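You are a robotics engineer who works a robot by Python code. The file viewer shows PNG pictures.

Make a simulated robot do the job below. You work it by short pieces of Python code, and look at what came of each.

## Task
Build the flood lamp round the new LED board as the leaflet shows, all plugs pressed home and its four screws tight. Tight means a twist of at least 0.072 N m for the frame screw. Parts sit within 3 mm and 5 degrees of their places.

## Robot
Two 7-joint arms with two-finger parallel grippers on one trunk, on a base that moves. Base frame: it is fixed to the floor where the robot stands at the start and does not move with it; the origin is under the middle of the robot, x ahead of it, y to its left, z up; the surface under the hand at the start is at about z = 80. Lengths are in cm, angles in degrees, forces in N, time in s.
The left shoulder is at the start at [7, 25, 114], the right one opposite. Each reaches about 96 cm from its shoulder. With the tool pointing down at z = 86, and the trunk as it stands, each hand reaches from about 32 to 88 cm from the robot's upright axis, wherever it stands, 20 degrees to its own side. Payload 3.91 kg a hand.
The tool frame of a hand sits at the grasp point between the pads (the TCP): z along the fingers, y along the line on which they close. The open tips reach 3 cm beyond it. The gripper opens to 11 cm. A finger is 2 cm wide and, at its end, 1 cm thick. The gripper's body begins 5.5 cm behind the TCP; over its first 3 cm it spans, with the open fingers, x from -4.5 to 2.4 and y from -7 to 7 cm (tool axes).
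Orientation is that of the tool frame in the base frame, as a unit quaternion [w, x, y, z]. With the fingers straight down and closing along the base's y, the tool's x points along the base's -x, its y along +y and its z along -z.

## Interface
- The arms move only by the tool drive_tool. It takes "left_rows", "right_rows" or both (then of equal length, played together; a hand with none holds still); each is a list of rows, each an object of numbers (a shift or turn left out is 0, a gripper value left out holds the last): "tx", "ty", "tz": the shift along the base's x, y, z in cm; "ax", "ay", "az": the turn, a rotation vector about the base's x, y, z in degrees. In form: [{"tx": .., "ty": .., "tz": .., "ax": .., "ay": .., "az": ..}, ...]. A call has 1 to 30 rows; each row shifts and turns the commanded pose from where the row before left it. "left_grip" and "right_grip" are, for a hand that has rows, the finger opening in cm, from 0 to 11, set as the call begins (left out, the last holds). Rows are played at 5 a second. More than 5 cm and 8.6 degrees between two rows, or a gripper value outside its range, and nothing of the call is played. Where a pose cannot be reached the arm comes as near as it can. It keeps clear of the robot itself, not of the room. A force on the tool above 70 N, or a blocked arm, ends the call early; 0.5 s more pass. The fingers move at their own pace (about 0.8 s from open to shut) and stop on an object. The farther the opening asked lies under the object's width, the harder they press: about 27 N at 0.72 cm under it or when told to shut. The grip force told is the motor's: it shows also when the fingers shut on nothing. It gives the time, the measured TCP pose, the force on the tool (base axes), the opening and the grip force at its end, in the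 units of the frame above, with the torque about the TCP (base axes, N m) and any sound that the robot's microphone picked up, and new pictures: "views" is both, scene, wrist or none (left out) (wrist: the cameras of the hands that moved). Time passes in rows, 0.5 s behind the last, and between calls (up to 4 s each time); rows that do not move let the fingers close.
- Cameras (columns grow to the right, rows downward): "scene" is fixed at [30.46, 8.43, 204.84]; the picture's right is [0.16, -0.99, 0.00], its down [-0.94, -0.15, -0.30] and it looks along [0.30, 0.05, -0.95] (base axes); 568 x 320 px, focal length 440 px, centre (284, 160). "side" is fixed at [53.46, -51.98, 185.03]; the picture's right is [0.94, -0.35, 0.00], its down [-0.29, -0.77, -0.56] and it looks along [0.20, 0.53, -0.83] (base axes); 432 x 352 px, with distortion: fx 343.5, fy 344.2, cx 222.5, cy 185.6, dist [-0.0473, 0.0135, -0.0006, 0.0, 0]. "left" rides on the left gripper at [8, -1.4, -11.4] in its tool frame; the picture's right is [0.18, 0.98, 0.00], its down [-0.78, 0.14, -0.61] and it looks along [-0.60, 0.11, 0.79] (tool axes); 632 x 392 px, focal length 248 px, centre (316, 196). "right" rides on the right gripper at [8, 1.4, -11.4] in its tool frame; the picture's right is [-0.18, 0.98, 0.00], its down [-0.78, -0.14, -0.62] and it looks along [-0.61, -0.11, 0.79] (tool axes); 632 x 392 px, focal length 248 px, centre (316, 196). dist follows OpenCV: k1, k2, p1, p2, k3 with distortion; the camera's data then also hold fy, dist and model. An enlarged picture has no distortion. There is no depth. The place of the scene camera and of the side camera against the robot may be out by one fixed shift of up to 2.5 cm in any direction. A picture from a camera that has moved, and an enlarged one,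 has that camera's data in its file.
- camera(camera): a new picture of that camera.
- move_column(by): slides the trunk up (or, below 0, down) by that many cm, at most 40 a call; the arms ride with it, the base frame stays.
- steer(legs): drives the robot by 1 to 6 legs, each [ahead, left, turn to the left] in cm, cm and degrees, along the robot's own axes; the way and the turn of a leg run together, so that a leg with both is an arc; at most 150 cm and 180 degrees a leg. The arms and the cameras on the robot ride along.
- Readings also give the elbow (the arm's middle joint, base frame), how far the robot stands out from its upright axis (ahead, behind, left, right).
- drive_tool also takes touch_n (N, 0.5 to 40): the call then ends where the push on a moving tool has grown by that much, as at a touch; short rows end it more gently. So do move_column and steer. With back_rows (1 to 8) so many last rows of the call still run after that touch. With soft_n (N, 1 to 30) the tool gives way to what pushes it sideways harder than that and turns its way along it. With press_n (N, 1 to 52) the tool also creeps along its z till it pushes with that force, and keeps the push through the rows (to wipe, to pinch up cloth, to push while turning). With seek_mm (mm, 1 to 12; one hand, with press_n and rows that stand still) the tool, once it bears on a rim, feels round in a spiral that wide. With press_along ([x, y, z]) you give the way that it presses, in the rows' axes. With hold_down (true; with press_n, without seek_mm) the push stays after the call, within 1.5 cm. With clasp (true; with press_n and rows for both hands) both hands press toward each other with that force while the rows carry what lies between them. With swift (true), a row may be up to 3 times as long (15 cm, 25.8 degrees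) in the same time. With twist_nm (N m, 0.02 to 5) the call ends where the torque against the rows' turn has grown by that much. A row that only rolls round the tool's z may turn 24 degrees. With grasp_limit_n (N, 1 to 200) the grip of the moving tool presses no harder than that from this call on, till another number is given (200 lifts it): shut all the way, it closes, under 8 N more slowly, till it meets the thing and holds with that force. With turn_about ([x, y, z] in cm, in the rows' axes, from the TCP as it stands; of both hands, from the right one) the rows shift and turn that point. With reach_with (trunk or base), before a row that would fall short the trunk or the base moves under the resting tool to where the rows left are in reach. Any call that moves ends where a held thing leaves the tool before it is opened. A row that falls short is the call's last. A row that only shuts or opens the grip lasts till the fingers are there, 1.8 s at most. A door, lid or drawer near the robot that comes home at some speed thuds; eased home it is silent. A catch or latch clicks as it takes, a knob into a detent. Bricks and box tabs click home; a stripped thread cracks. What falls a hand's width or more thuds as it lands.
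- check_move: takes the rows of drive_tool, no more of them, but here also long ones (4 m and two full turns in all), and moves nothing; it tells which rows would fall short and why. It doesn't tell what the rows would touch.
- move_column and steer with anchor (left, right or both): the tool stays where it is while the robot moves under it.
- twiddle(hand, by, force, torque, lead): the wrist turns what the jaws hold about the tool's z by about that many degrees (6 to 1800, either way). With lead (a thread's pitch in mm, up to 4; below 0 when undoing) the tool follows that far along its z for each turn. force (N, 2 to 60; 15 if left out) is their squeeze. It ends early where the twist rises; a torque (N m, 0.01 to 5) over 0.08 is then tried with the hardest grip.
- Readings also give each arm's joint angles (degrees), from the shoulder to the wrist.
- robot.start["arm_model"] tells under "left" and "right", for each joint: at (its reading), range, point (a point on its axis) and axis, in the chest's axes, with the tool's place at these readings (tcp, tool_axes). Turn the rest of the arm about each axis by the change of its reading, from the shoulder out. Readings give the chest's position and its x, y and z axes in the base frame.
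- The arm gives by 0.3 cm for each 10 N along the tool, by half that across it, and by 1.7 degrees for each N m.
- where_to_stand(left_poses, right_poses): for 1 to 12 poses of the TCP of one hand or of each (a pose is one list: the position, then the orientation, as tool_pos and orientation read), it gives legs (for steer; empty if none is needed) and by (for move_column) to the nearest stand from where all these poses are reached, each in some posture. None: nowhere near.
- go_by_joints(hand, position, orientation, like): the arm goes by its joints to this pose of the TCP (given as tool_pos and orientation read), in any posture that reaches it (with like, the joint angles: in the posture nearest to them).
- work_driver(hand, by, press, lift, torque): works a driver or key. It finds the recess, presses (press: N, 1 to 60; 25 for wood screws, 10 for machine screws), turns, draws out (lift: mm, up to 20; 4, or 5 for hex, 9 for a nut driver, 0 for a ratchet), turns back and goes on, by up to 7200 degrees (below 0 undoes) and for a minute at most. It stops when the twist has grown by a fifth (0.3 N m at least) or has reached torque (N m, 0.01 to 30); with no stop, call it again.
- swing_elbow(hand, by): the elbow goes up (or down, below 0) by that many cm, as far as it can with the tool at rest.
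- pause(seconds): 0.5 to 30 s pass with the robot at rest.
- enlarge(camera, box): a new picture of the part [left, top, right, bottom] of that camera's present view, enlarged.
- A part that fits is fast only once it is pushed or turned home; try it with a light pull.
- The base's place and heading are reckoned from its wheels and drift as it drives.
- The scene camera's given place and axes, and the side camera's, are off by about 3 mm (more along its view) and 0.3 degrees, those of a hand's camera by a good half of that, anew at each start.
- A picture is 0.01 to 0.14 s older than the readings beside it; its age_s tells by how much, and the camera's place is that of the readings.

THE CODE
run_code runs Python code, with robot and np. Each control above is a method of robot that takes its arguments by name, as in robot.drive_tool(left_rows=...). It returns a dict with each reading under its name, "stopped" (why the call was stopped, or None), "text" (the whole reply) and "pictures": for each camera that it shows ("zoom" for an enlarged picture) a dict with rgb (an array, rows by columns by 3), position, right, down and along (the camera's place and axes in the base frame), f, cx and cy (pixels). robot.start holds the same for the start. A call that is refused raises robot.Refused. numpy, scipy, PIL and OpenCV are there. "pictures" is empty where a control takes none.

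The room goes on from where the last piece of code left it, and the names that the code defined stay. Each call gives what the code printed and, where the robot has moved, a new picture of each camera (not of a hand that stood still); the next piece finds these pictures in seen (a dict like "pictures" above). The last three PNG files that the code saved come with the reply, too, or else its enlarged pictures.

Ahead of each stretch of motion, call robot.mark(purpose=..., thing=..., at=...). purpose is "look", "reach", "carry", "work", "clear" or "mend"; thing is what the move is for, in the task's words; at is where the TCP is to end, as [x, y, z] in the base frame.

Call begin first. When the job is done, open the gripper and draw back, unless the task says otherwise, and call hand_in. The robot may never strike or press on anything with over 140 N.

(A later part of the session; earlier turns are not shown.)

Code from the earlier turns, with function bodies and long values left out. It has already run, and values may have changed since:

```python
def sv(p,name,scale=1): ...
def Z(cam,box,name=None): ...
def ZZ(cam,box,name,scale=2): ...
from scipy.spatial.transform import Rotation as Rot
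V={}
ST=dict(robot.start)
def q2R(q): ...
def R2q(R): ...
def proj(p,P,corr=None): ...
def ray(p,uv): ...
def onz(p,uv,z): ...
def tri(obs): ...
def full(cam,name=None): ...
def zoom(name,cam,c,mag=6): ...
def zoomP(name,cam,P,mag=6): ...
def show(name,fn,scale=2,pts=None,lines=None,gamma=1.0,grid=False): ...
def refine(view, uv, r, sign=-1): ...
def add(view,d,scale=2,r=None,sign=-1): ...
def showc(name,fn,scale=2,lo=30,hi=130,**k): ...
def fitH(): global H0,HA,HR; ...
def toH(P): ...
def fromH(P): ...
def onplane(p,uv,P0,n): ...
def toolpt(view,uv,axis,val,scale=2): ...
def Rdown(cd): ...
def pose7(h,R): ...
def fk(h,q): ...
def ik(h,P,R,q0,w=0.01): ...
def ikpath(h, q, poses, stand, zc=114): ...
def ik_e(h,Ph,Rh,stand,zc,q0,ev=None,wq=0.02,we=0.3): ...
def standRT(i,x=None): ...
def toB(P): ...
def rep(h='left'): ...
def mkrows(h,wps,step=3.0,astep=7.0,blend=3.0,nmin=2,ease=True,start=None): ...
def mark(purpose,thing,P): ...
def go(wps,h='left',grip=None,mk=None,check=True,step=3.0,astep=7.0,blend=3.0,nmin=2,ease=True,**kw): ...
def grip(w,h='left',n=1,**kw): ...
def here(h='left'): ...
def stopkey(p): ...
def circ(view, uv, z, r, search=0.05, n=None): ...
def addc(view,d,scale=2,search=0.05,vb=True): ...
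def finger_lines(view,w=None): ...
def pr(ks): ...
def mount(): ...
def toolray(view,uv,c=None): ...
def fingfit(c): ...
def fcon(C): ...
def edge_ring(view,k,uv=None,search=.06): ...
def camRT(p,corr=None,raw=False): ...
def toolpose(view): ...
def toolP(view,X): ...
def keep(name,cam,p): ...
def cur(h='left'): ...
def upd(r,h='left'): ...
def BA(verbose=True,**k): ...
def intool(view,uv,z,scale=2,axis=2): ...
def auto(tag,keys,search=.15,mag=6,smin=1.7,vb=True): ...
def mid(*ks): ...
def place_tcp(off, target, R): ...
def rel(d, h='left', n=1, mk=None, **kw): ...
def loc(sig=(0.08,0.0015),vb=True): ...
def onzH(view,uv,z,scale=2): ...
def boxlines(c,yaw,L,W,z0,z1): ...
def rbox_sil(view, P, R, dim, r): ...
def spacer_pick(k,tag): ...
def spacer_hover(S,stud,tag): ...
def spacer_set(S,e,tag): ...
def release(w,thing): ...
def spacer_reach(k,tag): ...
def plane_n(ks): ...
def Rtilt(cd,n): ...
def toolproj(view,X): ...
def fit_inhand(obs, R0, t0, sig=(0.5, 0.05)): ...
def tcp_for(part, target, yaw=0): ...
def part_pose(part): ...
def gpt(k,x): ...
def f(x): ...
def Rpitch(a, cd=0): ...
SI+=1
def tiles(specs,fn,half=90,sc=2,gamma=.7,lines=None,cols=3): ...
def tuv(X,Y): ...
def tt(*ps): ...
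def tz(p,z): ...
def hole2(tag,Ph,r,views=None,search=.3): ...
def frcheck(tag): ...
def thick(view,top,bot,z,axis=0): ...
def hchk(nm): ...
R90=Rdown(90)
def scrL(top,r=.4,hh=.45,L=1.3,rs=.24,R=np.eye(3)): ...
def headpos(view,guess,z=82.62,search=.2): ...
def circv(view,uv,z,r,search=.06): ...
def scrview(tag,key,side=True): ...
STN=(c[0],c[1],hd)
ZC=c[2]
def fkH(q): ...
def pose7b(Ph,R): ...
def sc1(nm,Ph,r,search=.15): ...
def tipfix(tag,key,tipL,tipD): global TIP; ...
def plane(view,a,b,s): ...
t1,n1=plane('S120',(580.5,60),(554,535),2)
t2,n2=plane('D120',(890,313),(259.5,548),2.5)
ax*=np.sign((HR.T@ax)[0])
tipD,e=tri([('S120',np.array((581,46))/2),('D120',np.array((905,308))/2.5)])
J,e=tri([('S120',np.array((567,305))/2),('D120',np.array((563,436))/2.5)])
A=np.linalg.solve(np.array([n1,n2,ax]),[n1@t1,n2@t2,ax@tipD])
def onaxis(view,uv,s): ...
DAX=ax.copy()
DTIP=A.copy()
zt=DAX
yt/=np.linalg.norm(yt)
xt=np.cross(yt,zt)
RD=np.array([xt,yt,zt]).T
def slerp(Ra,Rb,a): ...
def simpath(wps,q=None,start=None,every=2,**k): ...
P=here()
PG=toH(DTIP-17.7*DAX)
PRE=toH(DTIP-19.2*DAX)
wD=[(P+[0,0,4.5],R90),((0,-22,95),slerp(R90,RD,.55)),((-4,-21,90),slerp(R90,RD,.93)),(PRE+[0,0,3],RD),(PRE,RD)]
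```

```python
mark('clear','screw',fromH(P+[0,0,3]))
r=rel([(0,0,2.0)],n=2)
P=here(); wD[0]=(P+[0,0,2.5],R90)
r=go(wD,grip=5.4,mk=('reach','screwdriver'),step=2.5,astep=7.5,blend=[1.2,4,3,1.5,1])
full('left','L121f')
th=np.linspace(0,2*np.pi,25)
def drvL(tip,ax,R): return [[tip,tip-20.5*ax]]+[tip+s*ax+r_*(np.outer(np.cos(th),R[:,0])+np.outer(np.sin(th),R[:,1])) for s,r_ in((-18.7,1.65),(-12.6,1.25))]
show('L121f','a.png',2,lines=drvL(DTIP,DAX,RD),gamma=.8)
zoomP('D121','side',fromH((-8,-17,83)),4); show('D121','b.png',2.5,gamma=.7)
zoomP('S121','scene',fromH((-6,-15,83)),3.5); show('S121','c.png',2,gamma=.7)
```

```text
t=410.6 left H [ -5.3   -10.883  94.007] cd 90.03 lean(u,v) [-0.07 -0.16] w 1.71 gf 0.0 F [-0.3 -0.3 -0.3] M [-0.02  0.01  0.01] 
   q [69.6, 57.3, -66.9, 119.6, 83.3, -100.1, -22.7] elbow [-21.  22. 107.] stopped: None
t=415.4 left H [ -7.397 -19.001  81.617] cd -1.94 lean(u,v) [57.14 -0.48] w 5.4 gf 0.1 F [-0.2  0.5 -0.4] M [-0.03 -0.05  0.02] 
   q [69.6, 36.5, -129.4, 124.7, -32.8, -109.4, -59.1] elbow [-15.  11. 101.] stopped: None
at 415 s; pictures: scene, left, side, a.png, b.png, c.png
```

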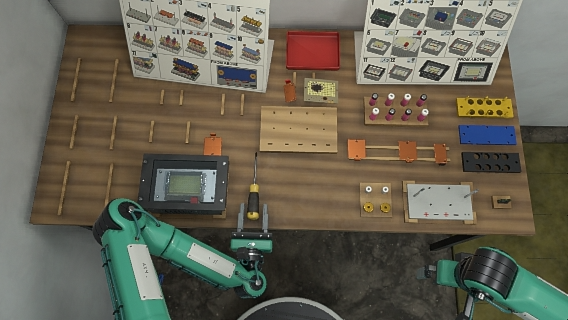

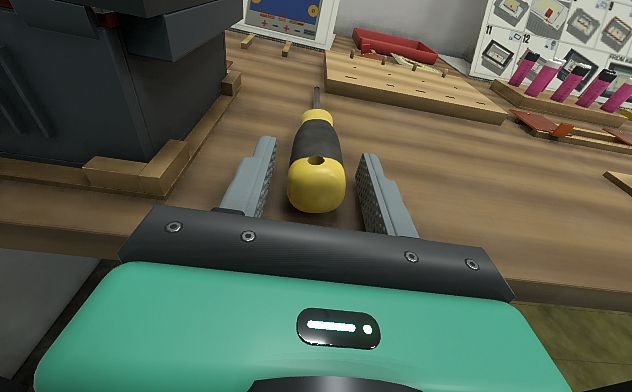

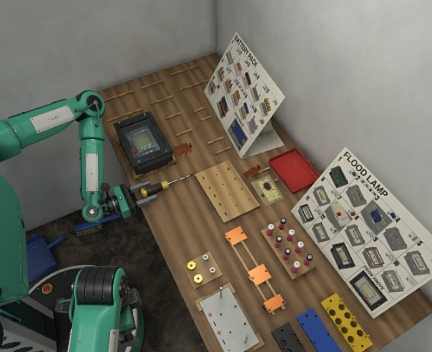

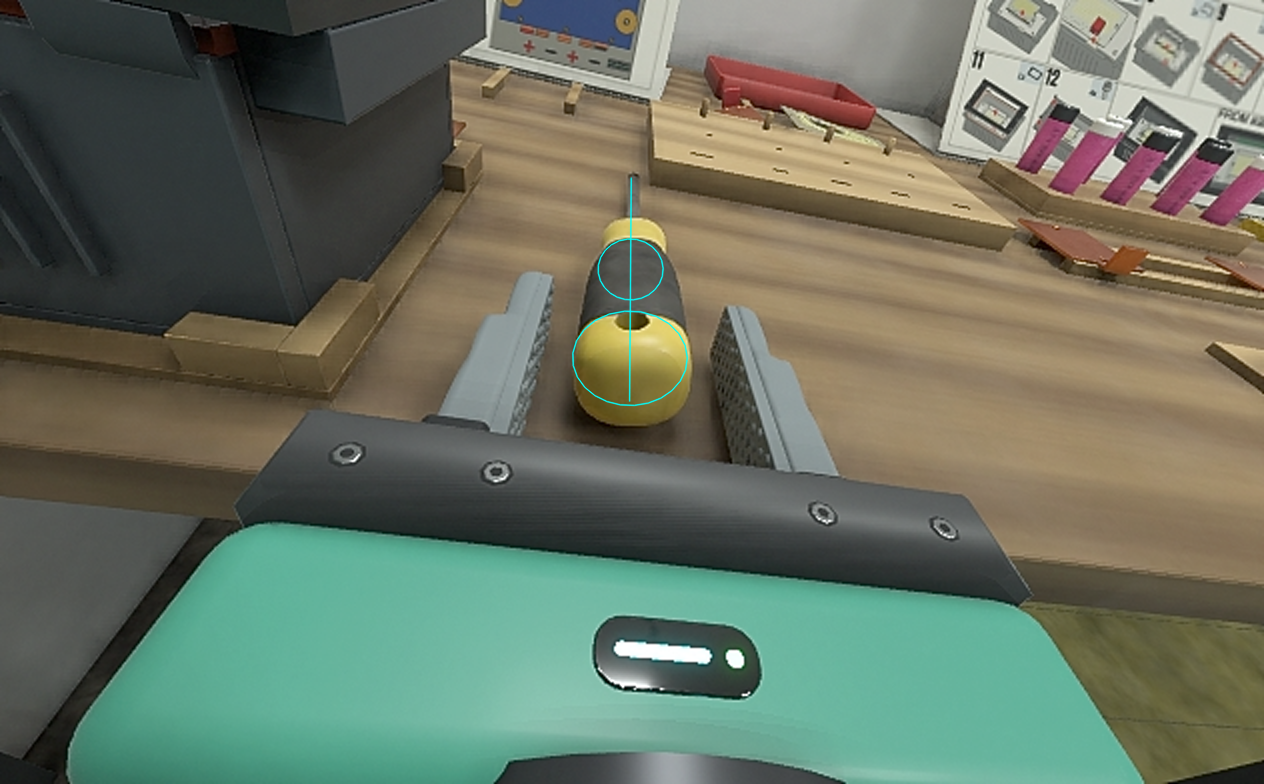

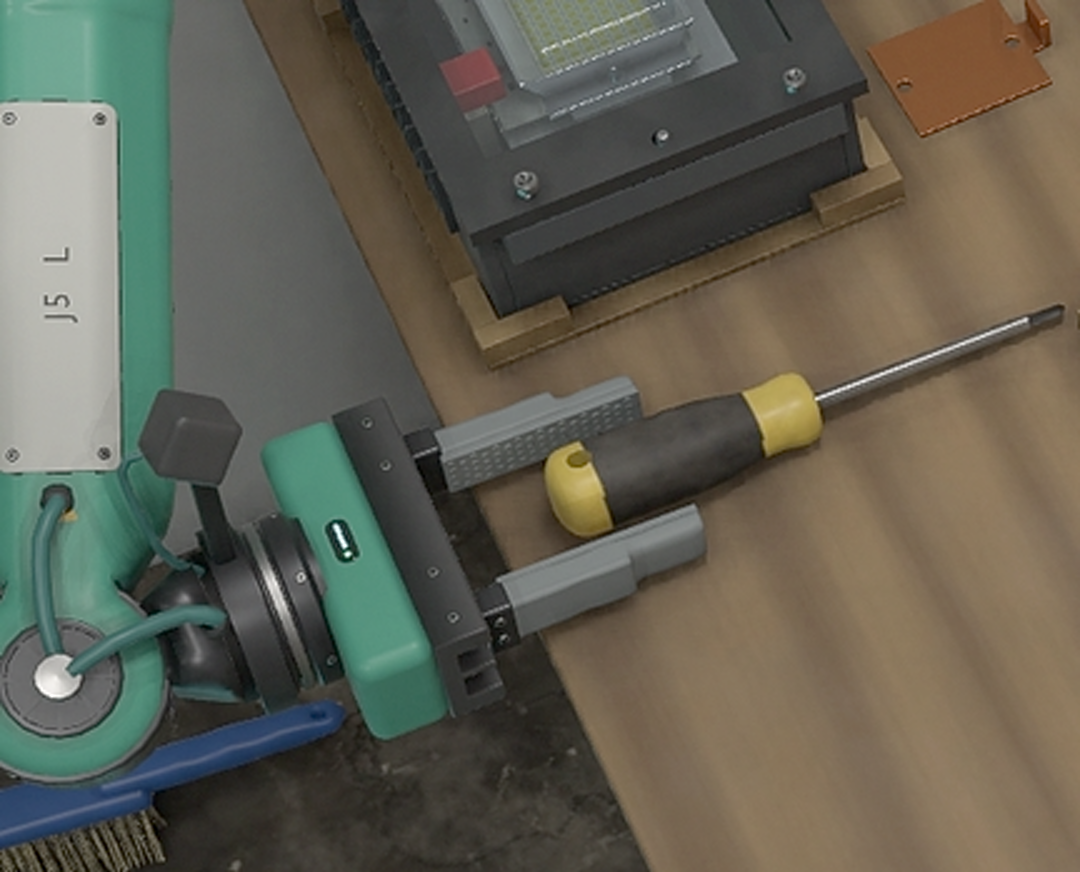

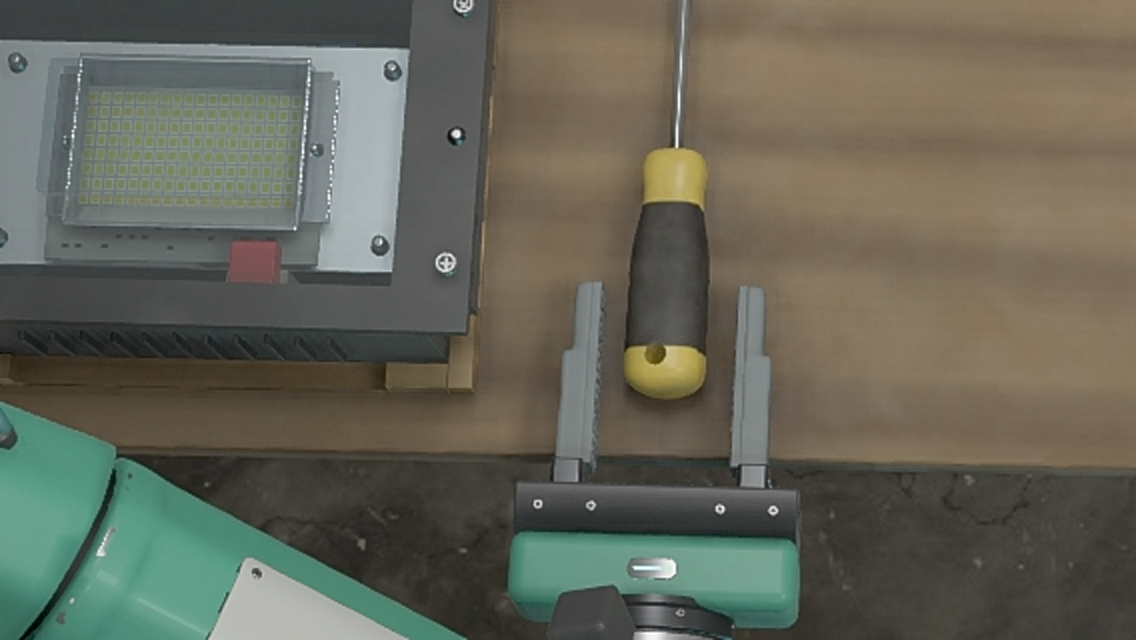

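```python
P,R=cur()
for s in (0,-10,-18.7): print(s,(R.T@(DTIP+s*DAX-P)).round(2))
for nm,a,b in [('screwL',(591,505),(385,465)),('screwR',(720,509),(433,572)),('screwLL',(538,503),(367,423)),('screwRR',(773,510),(453,617))]:
    X,e=tri([('S121',np.array(a)/2),('D121',np.array(b)/2.5)]); print(nm,toH(X).round(2),(R.T@(X-P)).round(2),e.round(2),'own cam',)
for uv in [(346,454),(496,472),(822,513),(944,528)]: print(intool('L121f',uv,2.4,axis=0).round(2))
print('edge',onzH('S121',(660,459),79.88).round(2),'body',onzH('S121',(660,486),83.9).round(2))
zoom('L121t','left',(316,100),8); show('L121t','a.png',2,lines=drvL(DTIP,DAX,RD),gamma=.8)
```

```text
0 [ 0.14 -0.22 19.18]
-10 [ 0.07 -0.19  9.18]
-18.7 [ 0.01 -0.17  0.48]
screwL [-13.53 -16.43  84.3 ] [ 2.22 -2.52 -6.33] [0.01 0.01] own cam
screwR [-13.55 -21.45  84.23] [ 2.17  2.5  -6.31] [0.01 0.01] own cam
screwLL [-13.5  -14.36  84.25] [ 2.17 -4.6  -6.31] [0.02 0.02] own cam
screwRR [-13.55 -23.52  84.24] [ 2.18  4.56 -6.29] [0.02 0.02] own cam
[ 2.4 -4.6 -6.4]
[ 2.4  -2.53 -6.39]
[ 2.4   2.49 -6.39]
[ 2.4   4.57 -6.39]
edge [-11.   -18.69  79.88] body [-12.66 -19.05  83.9 ]
at 415 s; pictures: a.png
```

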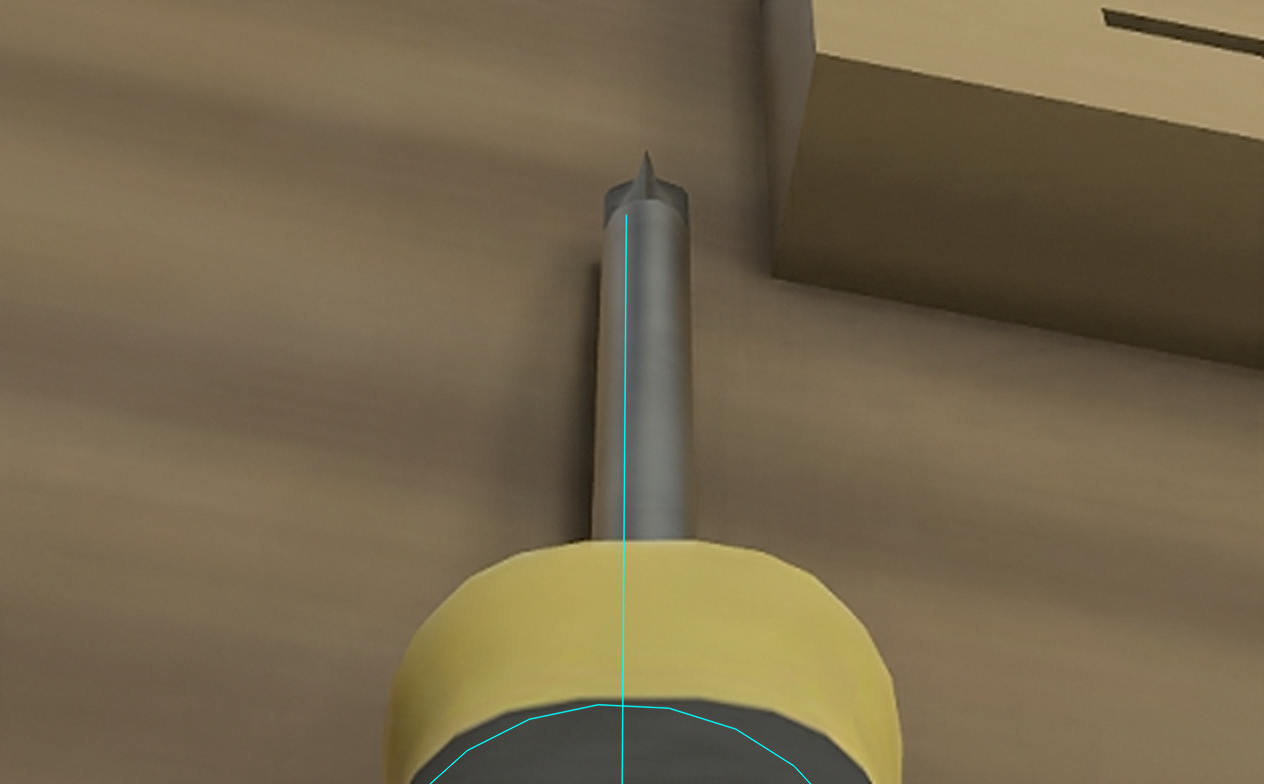

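```python
for uv,z in [((643,541),8.4),((643,697),6.55),((646,199),17.7),((646,150),18.85),((605,192),18.85),((688,197),18.85),((388,740),8.3),((901,750),8.3),((603,228),17.7),((690,228),17.7)]:
    print(uv,intool('L121t',uv,z).round(2))
zoom('L121h','left',(316,180),5); show('L121h','a.png',2,gamma=.8)
for k,uv in dict(hole=(655,353)).items(): pass
```

```text
(643, 541) [ 1.42 -0.33  8.4 ]
(643, 697) [ 1.34 -0.32  6.55]
(646, 199) [ 0.64 -0.17 17.7 ]
(646, 150) [ 0.68 -0.18 18.85]
(605, 192) [ 0.35 -0.41 18.85]
(688, 197) [ 0.42  0.18 18.85]
(388, 740) [ 0.23 -1.43  8.3 ]
(901, 750) [0.65 1.15 8.3 ]
(603, 228) [ 0.4  -0.43 17.7 ]
(690, 228) [ 0.51  0.17 17.7 ]
at 415 s; pictures: a.png
```

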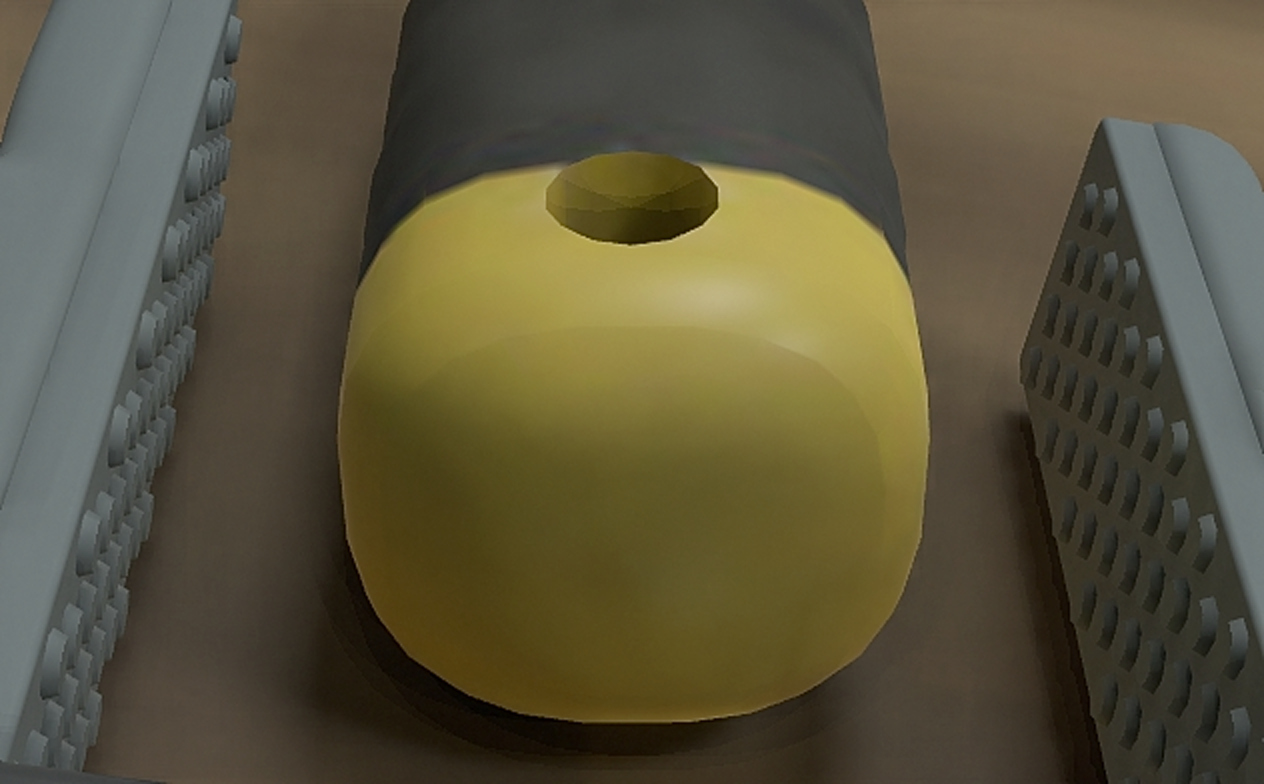

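```python
X,e=tri([('S120',np.array((542.5,539))/2),('D120',np.array((234,514))/2.5)]); print('hole',toH(X).round(2),e.round(2),'drv frame',(RD.T@(X-DTIP)).round(2),'tool',(R.T@(X-P)).round(2))
zt_=(R.T@(X-P))[2]
for dz in(-.1,0,.1): print(intool('L121h',(632,198),zt_+dz).round(2))
for uv in [(338,440),(929,425),(356,288),(909,282)]: print(intool('L121h',uv,-0.3).round(2))
# finger tips from the fixed cameras
for nm,a,b in [('tipR top',(741,287),(697,505)),('tipL top',(602,282),(637,392))]:
    X2,e=tri([('S121',np.array(a)/2),('D121',np.array(b)/2.5)]); print(nm,(R.T@(X2-P)).round(2),e.round(2))
```

```text
hole [ -7.29 -18.56  83.07] [0.01 0.01] drv frame [  1.45  -0.28 -19.17] tool [ 1.46 -0.44 -0.  ]
[ 1.66 -0.41 -0.1 ]
[ 1.6 -0.4 -0. ]
[ 1.55 -0.39  0.1 ]
[-0.   -1.73 -0.3 ]
[ 0.68  1.41 -0.3 ]
[ 0.98 -1.75 -0.3 ]
[ 1.54  1.08 -0.3 ]
tipR top [0.76 2.79 3.12] [0.06 0.06]
tipL top [ 0.85 -2.82  3.05] [0.01 0.01]
at 415 s; pictures: none, as the robot has not moved
```

```python
P,R=cur()
R2=R@Rot.from_euler('y',0.7,degrees=True).as_matrix()
T=P+R@np.array([0.13,-0.15,1.35]); print(toH(T),(HR.T@R2)[:,2])
r=go([(toH(T),R2)],mk=('reach','screwdriver'),step=.5,touch_n=5)
zoom('L122t','left',(316,100),8); show('L122t','a.png',2,gamma=.8)
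mark('reach','screwdriver',cur()[0]); grip(0,grasp_limit_n=200)
zoom('L123t','left',(316,100),8); show('L123t','b.png',2,gamma=.8)
GRIPD=(cur()[0].copy(),cur()[1].copy(),ST['left_tool_pos'],ST['left_orientation'],ST['left_joint angles'])
zoomP('D123','side',fromH((-2,-18,82)),5); show('D123','c.png',2.5,gamma=.7)
```

```text
[ -6.04  -18.862  81.649] [ 0.998 -0.008 -0.06 ]
t=417.4 left H [ -6.022 -18.7    81.439] cd -5.32 lean(u,v) [57.21 -0.36] w 5.4 gf 0.1 F [ 0.5  0.1 -0.4] M [-0.02  0.05  0.01] 
   q [63.6, 40.7, -121.1, 123.1, -37.6, -103.8, -64.3] elbow [-17.  14.  99.] stopped: None
  extra: {'left_mean force': [-0.16, -0.09, 1.06], 'right_mean force': [0.05, 0.3, -0.27]}
t=418.5 left H [ -6.034 -18.635  81.513] cd -1.13 lean(u,v) [57.21 -0.46] w 3.32 gf 26.7 F [-0.1  1.1  2.7] M [ 0.04 -0.07 -0.01] 
   q [63.5, 40.8, -121.0, 123.1, -37.8, -103.7, -64.1] elbow [-17.  14.  99.] stopped: None
at 419 s; pictures: scene, left, side, a.png, b.png, c.png
```

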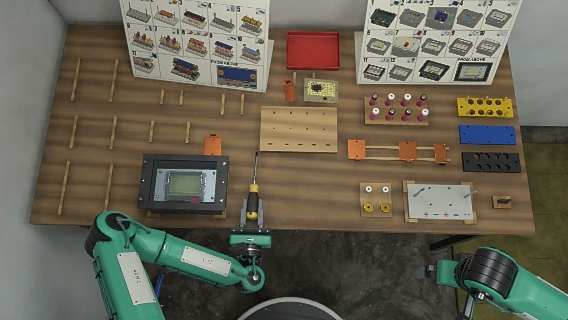

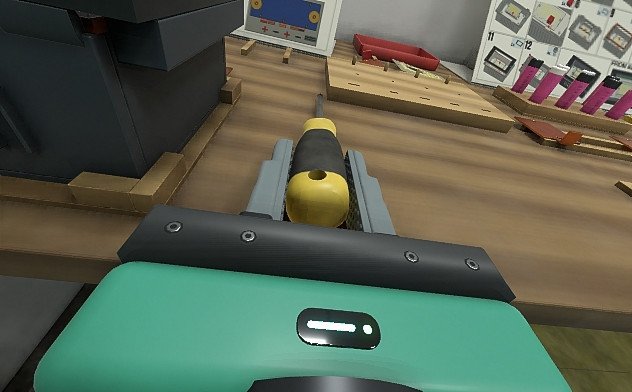

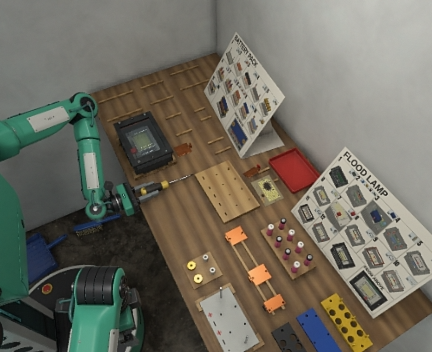

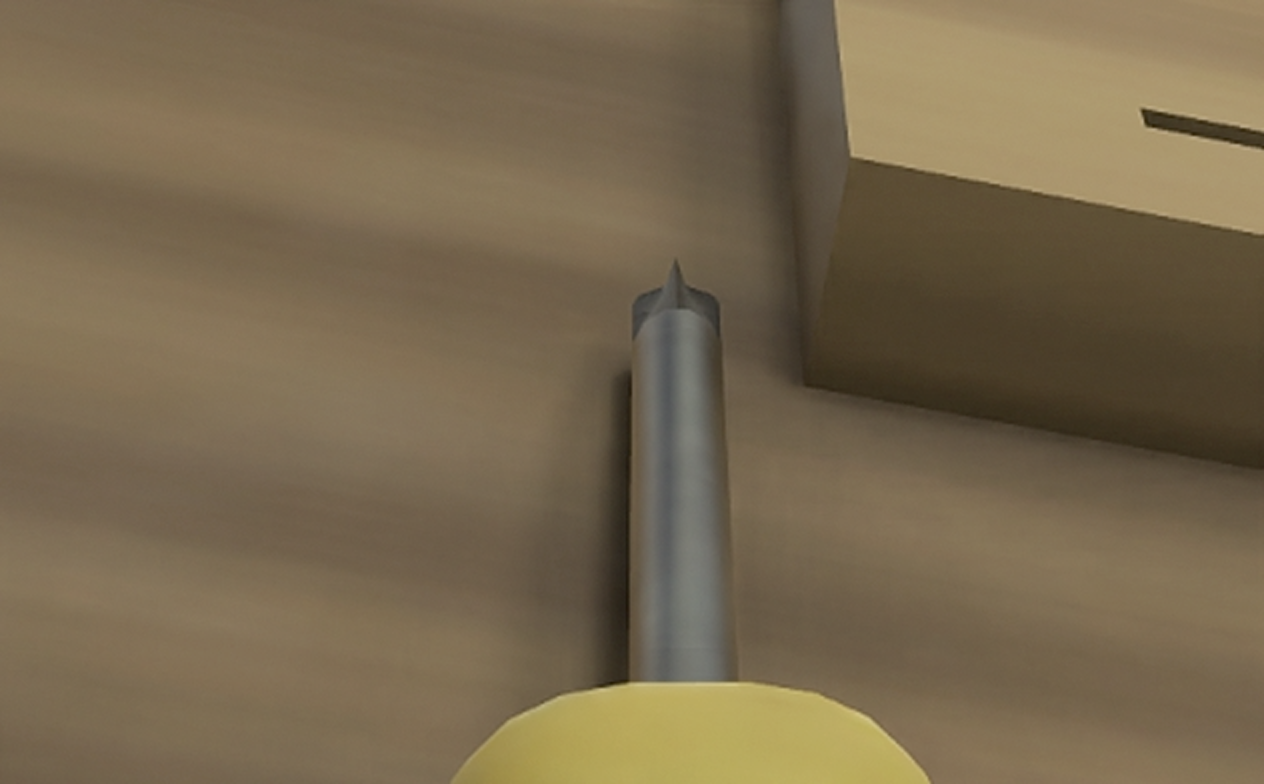

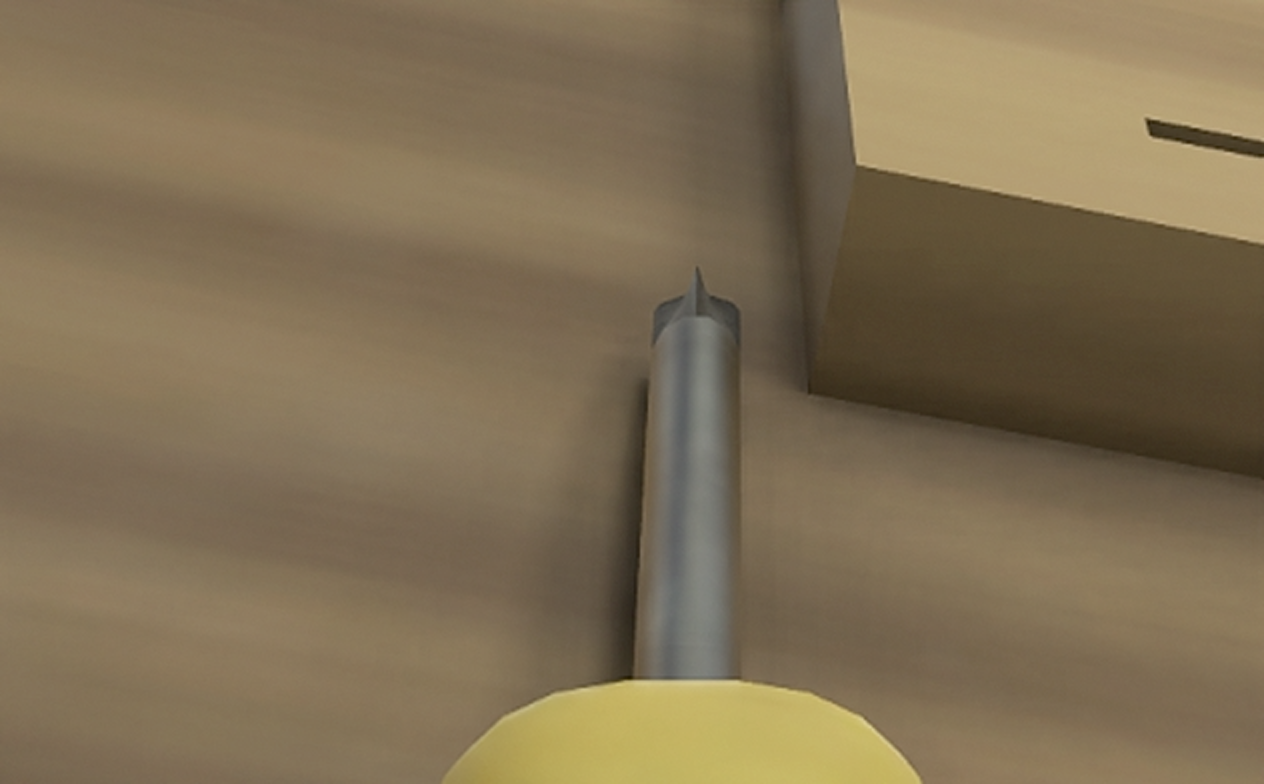

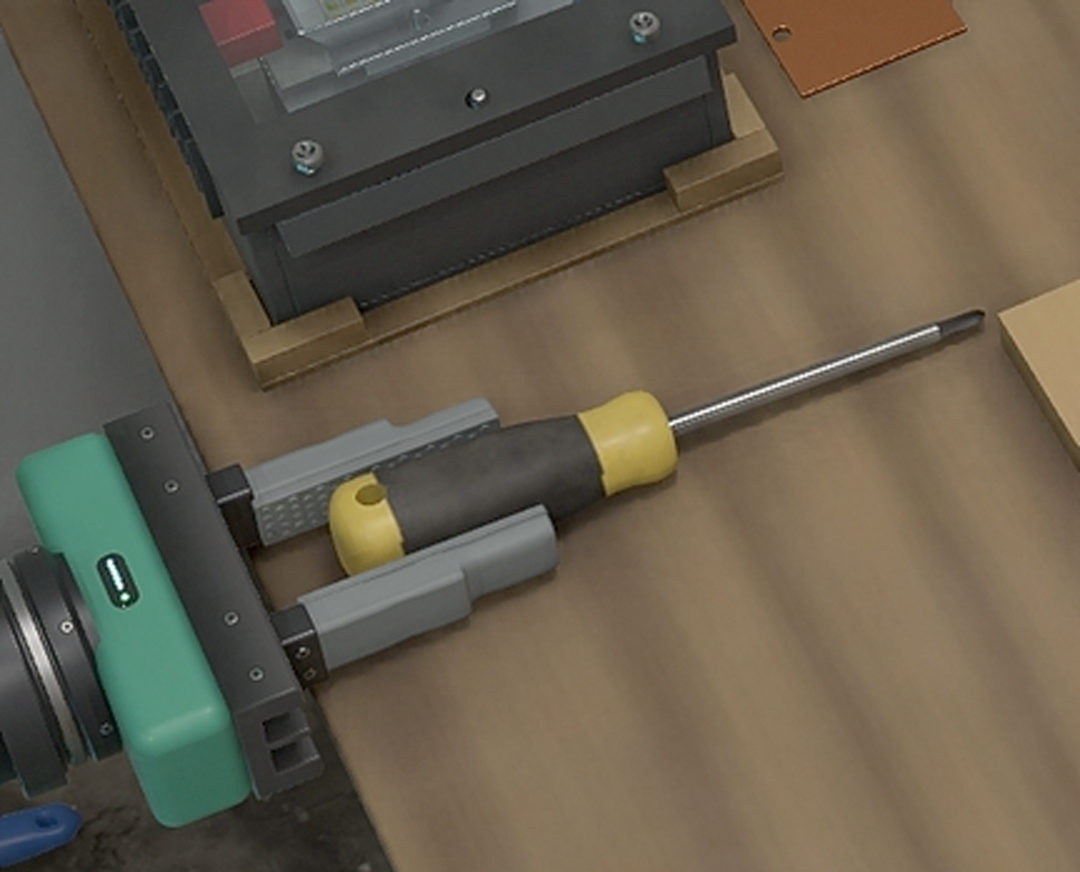

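```python
for uv,z in [((654,308),17.5),((739,311),17.5),((697,266),17.5),((686,681),7.05)]: print(intool('L123t',uv,z).round(2))
mark('carry','screwdriver',cur()[0]+[0,0,14])
r=robot.move_column(by=14); upd(r); print(ST['chest position'])
ZC=ST['chest position'][2]
zoom('L124t','left',(316,100),8); show('L124t','a.png',2,gamma=.8)
P=here()
wU=[((-4,-20,104),slerp(R90,RD,.93)),((0,-21,109),slerp(R90,RD,.55)),((-5.15,-11.5,111),R90),((-5.15,-10.9,109),R90)]
q=simpath(wU,step=2.5,astep=7.0,blend=[3,4,1.5,1])
```

```text
[-0.    0.01 17.5 ]
[ 0.08  0.59 17.5 ]
[ 0.33  0.25 17.5 ]
[ 1.27 -0.1   7.05]
t=420.8 left H [ -5.946 -18.606  95.297] cd 0.43 lean(u,v) [57.2  -0.61] w 3.32 gf 27.1 F [ 0.4  0.4 -0.1] M [-0.02  0.04 -0.01] 
   q [63.7, 41.0, -121.1, 123.4, -37.6, -103.5, -64.1] elbow [-17.  13. 113.] stopped: None
[3.54, 1.14, 127.92]
0 [ -5.7 -18.8  96.4] [  65.   42. -120.  125.  -35. -103.  -65.] 0.0 el [-17.  14. 113.] wr [-25. -19.  98.] low [-11.5 -18.8  92.1]
2 [ -4.7 -19.5 100.9] [  68.   42. -114.  129.  -27. -105.  -67.] 0.0 el [-16.  14. 115.] wr [-24. -20. 103.] low [-10.7 -20.   96.9]
4 [ -3.4 -20.1 104.4] [  70.   41. -106.  131.  -15. -107.  -67.] 0.0 el [-15.  13. 116.] wr [-22. -22. 108.] low [ -9.7 -21.4 100.9]
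6 [ -2.4 -20.4 106. ] [  52.   39.  -78.  131.  -12. -109.  -79.] 0.0 el [-19.  12. 108.] wr [-20. -24. 113.] low [ -8.7 -23.  103.6]
8 [ -1.3 -20.6 107.4] [  27.   19.  -42.  128.  -24. -109. -106.] 0.0 el [-27.   2.  94.] wr [-17. -26. 117.] low [ -9.8 -17.3 106.2]
10 [ -0.9 -20.1 108.7] [  21.   -2.  -23.  126.  -36. -109. -124.] 0.0 el [-32. -12.  91.] wr [-14. -26. 121.] low [ -9.9 -18.1 108.2]
12 [ -1.1 -19.  109.3] [  22.  -17.  -11.  124.  -45. -109. -132.] 0.8 el [-33. -21.  93.] wr [-12. -25. 124.] low [-10.3 -18.3 109.9]
14 [ -2.  -17.3 109.8] [  21.  -17.   -6.  123.  -42. -109. -127.] 5.5 el [-34. -21.  93.] wr [-10. -23. 126.] low [-11.1 -17.6 111.5]
16 [ -3.1 -15.4 110.2] [  20.  -17.    0.  123.  -38. -109. -121.] 10.2 el [-34. -21.  92.] wr [ -9. -19. 128.] low [-11.7 -16.7 113.1]
18 [ -4.1 -13.5 110.6] [  20.  -17.    6.  121.  -34. -109. -116.] 14.8 el [-34. -21.  92.] wr [ -7. -16. 129.] low [-12.  -15.4 114.8]
20 [ -4.9 -11.9 110.8] [  20.  -17.   12.  119.  -28. -109. -108.] 19.2 el [-34. -21.  92.] wr [ -5. -12. 130.] low [-11.9 -14.3 116.3]
22 [ -5.1 -10.9 109. ] [  19.  -17.   14.  119.  -28. -109. -109.] 18.1 el [-35. -20.  92.] wr [ -5. -11. 128.] low [-12.2 -13.3 114.5]
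every row is in reach
at 421 s; pictures: scene, right, left, side, a.png
```

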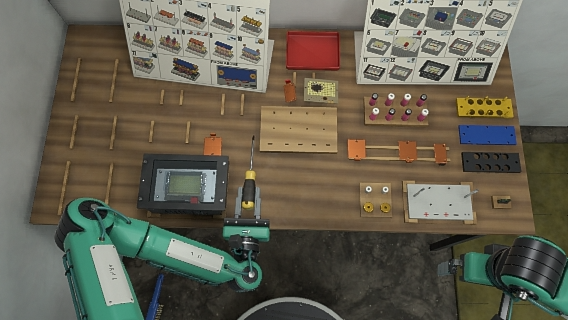

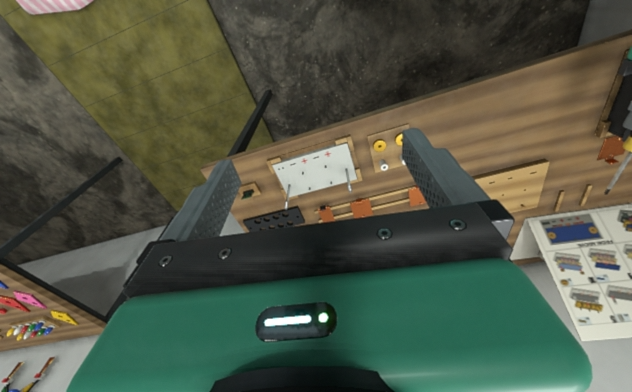

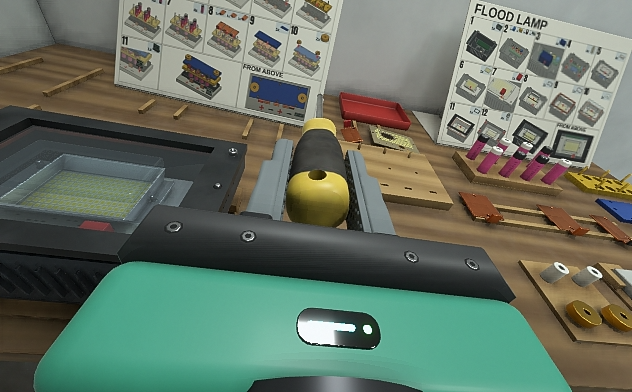

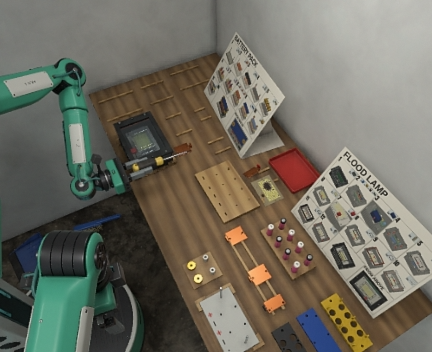

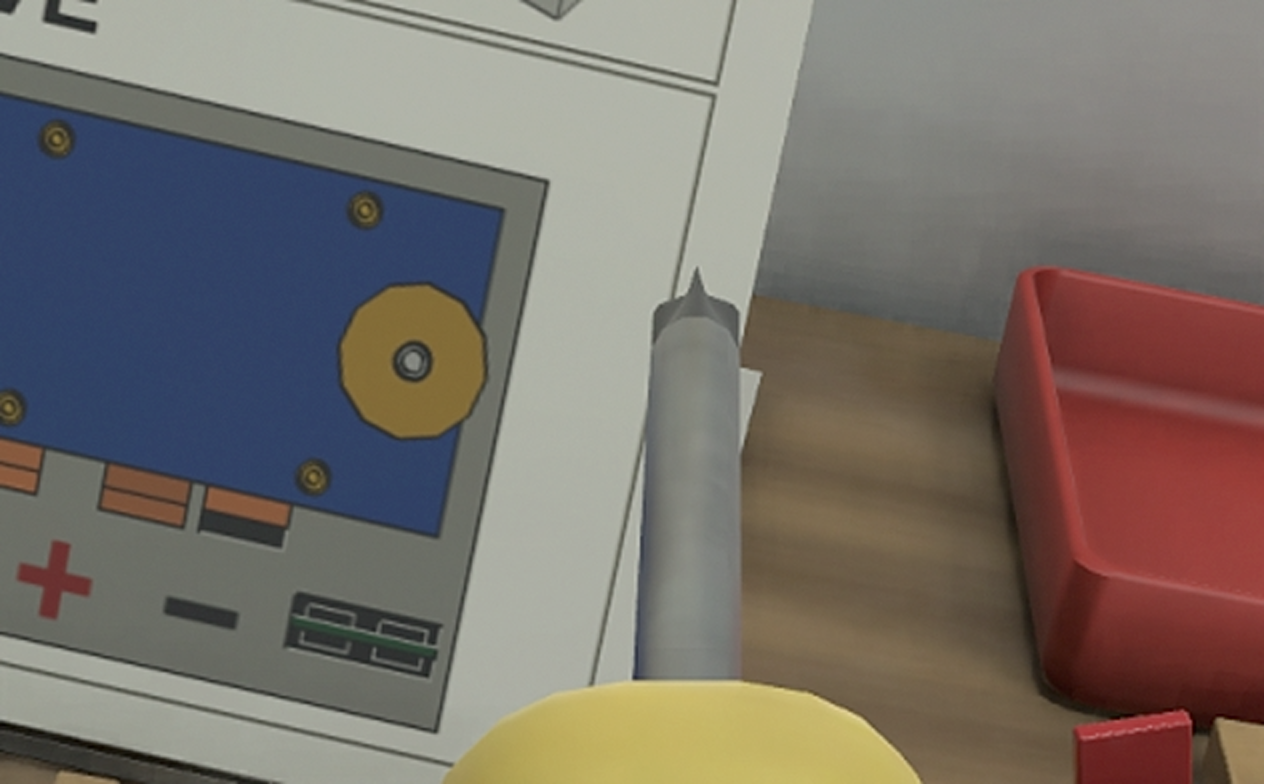

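```python
def Rpr(a,roll): return Rpitch(a)@Rot.from_euler('z',-roll,degrees=True).as_matrix()
print((HR.T@Rpr(90,90)).round(2),(HR.T@R90).round(2))
wU=[((-2,-19,101),Rpr(22,15)),((1,-18,107.5),Rpr(55,50)),((-3.5,-12.5,111),Rpr(85,86)),((-5.45,-10.9,110.3),R90),((-5.45,-10.9,108.7),R90)]
q=simpath(wU,step=2.5,astep=7.0,blend=[3,4,1.5,.7,1])
```

```text
[[ 0.  1.  0.]
 [ 1. -0. -0.]
 [-0.  0. -1.]] [[-0.  1.  0.]
 [ 1.  0.  0.]
 [ 0.  0. -1.]]
0 [ -5.4 -18.7  96.1] [  65.   42. -119.  125.  -34. -101.  -63.] 0.0 el [-17.  14. 114.] wr [-24. -19.  98.] low [-11.3 -18.8  92. ]
2 [ -3.2 -18.9  99.3] [  69.   46. -111.  129.  -17.  -95.  -61.] 0.0 el [-17.  16. 116.] wr [-21. -19. 105.] low [ -9.8 -19.7  96.4]
4 [ -1.7 -18.8 101.9] [  72.   48. -103.  131.   -0.  -91.  -58.] 0.0 el [-17.  17. 118.] wr [-19. -19. 110.] low [ -8.7 -13.1 100.2]
6 [ -0.8 -18.6 103.7] [ 73.  49. -95. 130.  16. -90. -55.] 0.0 el [-17.  17. 119.] wr [-16. -19. 115.] low [ -8.6 -13.9 102.5]
8 [ -0.1 -18.2 105.4] [ 75.  50. -89. 129.  31. -89. -52.] 0.0 el [-17.  18. 120.] wr [-14. -19. 119.] low [ -8.5 -14.5 104.9]
10 [  0.1 -17.6 107. ] [ 76.  51. -83. 126.  45. -88. -49.] 0.0 el [-18.  19. 121.] wr [-11. -18. 122.] low [ -8.7 -14.8 107.4]
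12 [ -0.3 -16.5 108.3] [ 77.  51. -79. 124.  57. -92. -43.] 0.0 el [-18.  19. 122.] wr [ -9. -17. 125.] low [ -9.3 -15.1 109.9]
14 [ -1.4 -15.  109.4] [ 77.  52. -75. 122.  67. -95. -36.] 0.0 el [-18.  19. 122.] wr [ -8. -16. 127.] low [-10.2 -15.  112.3]
16 [ -2.7 -13.4 110.4] [ 77.  54. -72. 120.  77. -98. -29.] 0.0 el [-19.  20. 123.] wr [ -6. -14. 129.] low [-10.9 -14.7 114.5]
18 [ -4.8 -11.5 110.5] [  77.   57.  -71.  119.   86. -100.  -23.] 0.0 el [-20.  22. 123.] wr [ -5. -11. 130.] low [-12.  -13.7 115.8]
20 [ -5.4 -10.9 108.7] [ 75.  58. -72. 119.  86. -99. -22.] 0.0 el [-21.  22. 122.] wr [ -5. -11. 128.] low [-12.5 -13.3 114.2]
every row is in reach
at 421 s; pictures: scene, side
```

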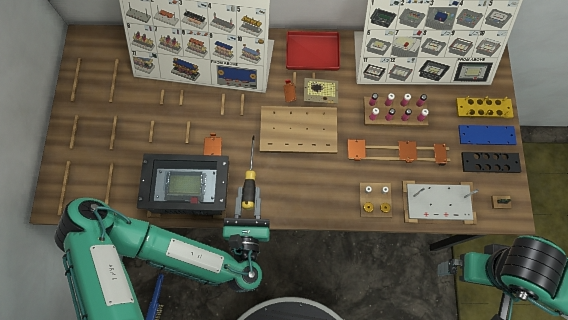

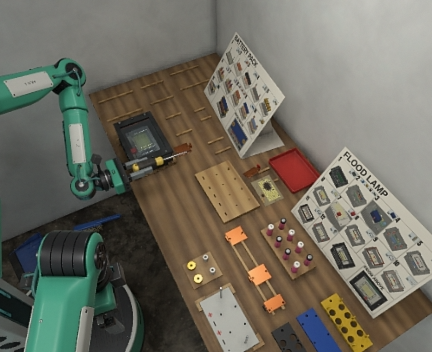

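```python
HD={}
for k,p in dict(NR=(-5.16,-10.9,89.47),FR=(5.22,-10.92,89.35),FL=(5.25,10.87,89.47),NL=(-5.15,10.9,89.47)).items():
    HD[k]=hole2('h125'+k,np.array(p),.35,search=.15)
tiles([('S125'+k,'scene',HD[k]) for k in HD]+[('D125'+k,'side',HD[k]) for k in HD],'a.png',half=30,sc=5,cols=4,lines=[fromH(HD[k])+.35*np.c_[np.cos(th),np.sin(th),0*th] for k in HD])
r=go(wU,mk=('carry','screwdriver'),step=2.5,astep=7.0,blend=[3,4,1.5,.7,1])
zoom('L126t','left',(320,96),8); show('L126t','b.png',2,gamma=.7)
zoomP('D126','side',fromH(HD['NR']+[0,0,1]),16); show('D126','c.png',2.5,gamma=.6)
```

```text
scene r0.38 s3.4    side r0.30 s0.9  h125NR [ -5.237 -10.948  89.545] [0.064 0.064]
    scene r0.37 s3.2    side r0.34 s1.8  h125FR [  5.185 -10.933  89.388] [0.032 0.032]
    scene r0.36 s1.7    side r0.34 s1.7  h125FL [ 5.153 10.934 89.42 ] [0.005 0.005]
    scene r0.40 s1.9    side r0.35 s1.7  h125NL [-5.21  10.894 89.481] [0.029 0.029]
t=425.8 left H [ -5.557 -11.033 108.995] cd 89.94 lean(u,v) [-0.15 -0.01] w 3.32 gf 27.1 F [-0.9  0.4 -1.2] M [-0.   -0.01  0.02] 
   q [71.6, 57.4, -67.4, 120.1, 84.9, -100.8, -21.8] elbow [-21.  22. 121.] stopped: None
at 426 s; pictures: scene, left, side, a.png, b.png, c.png
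```

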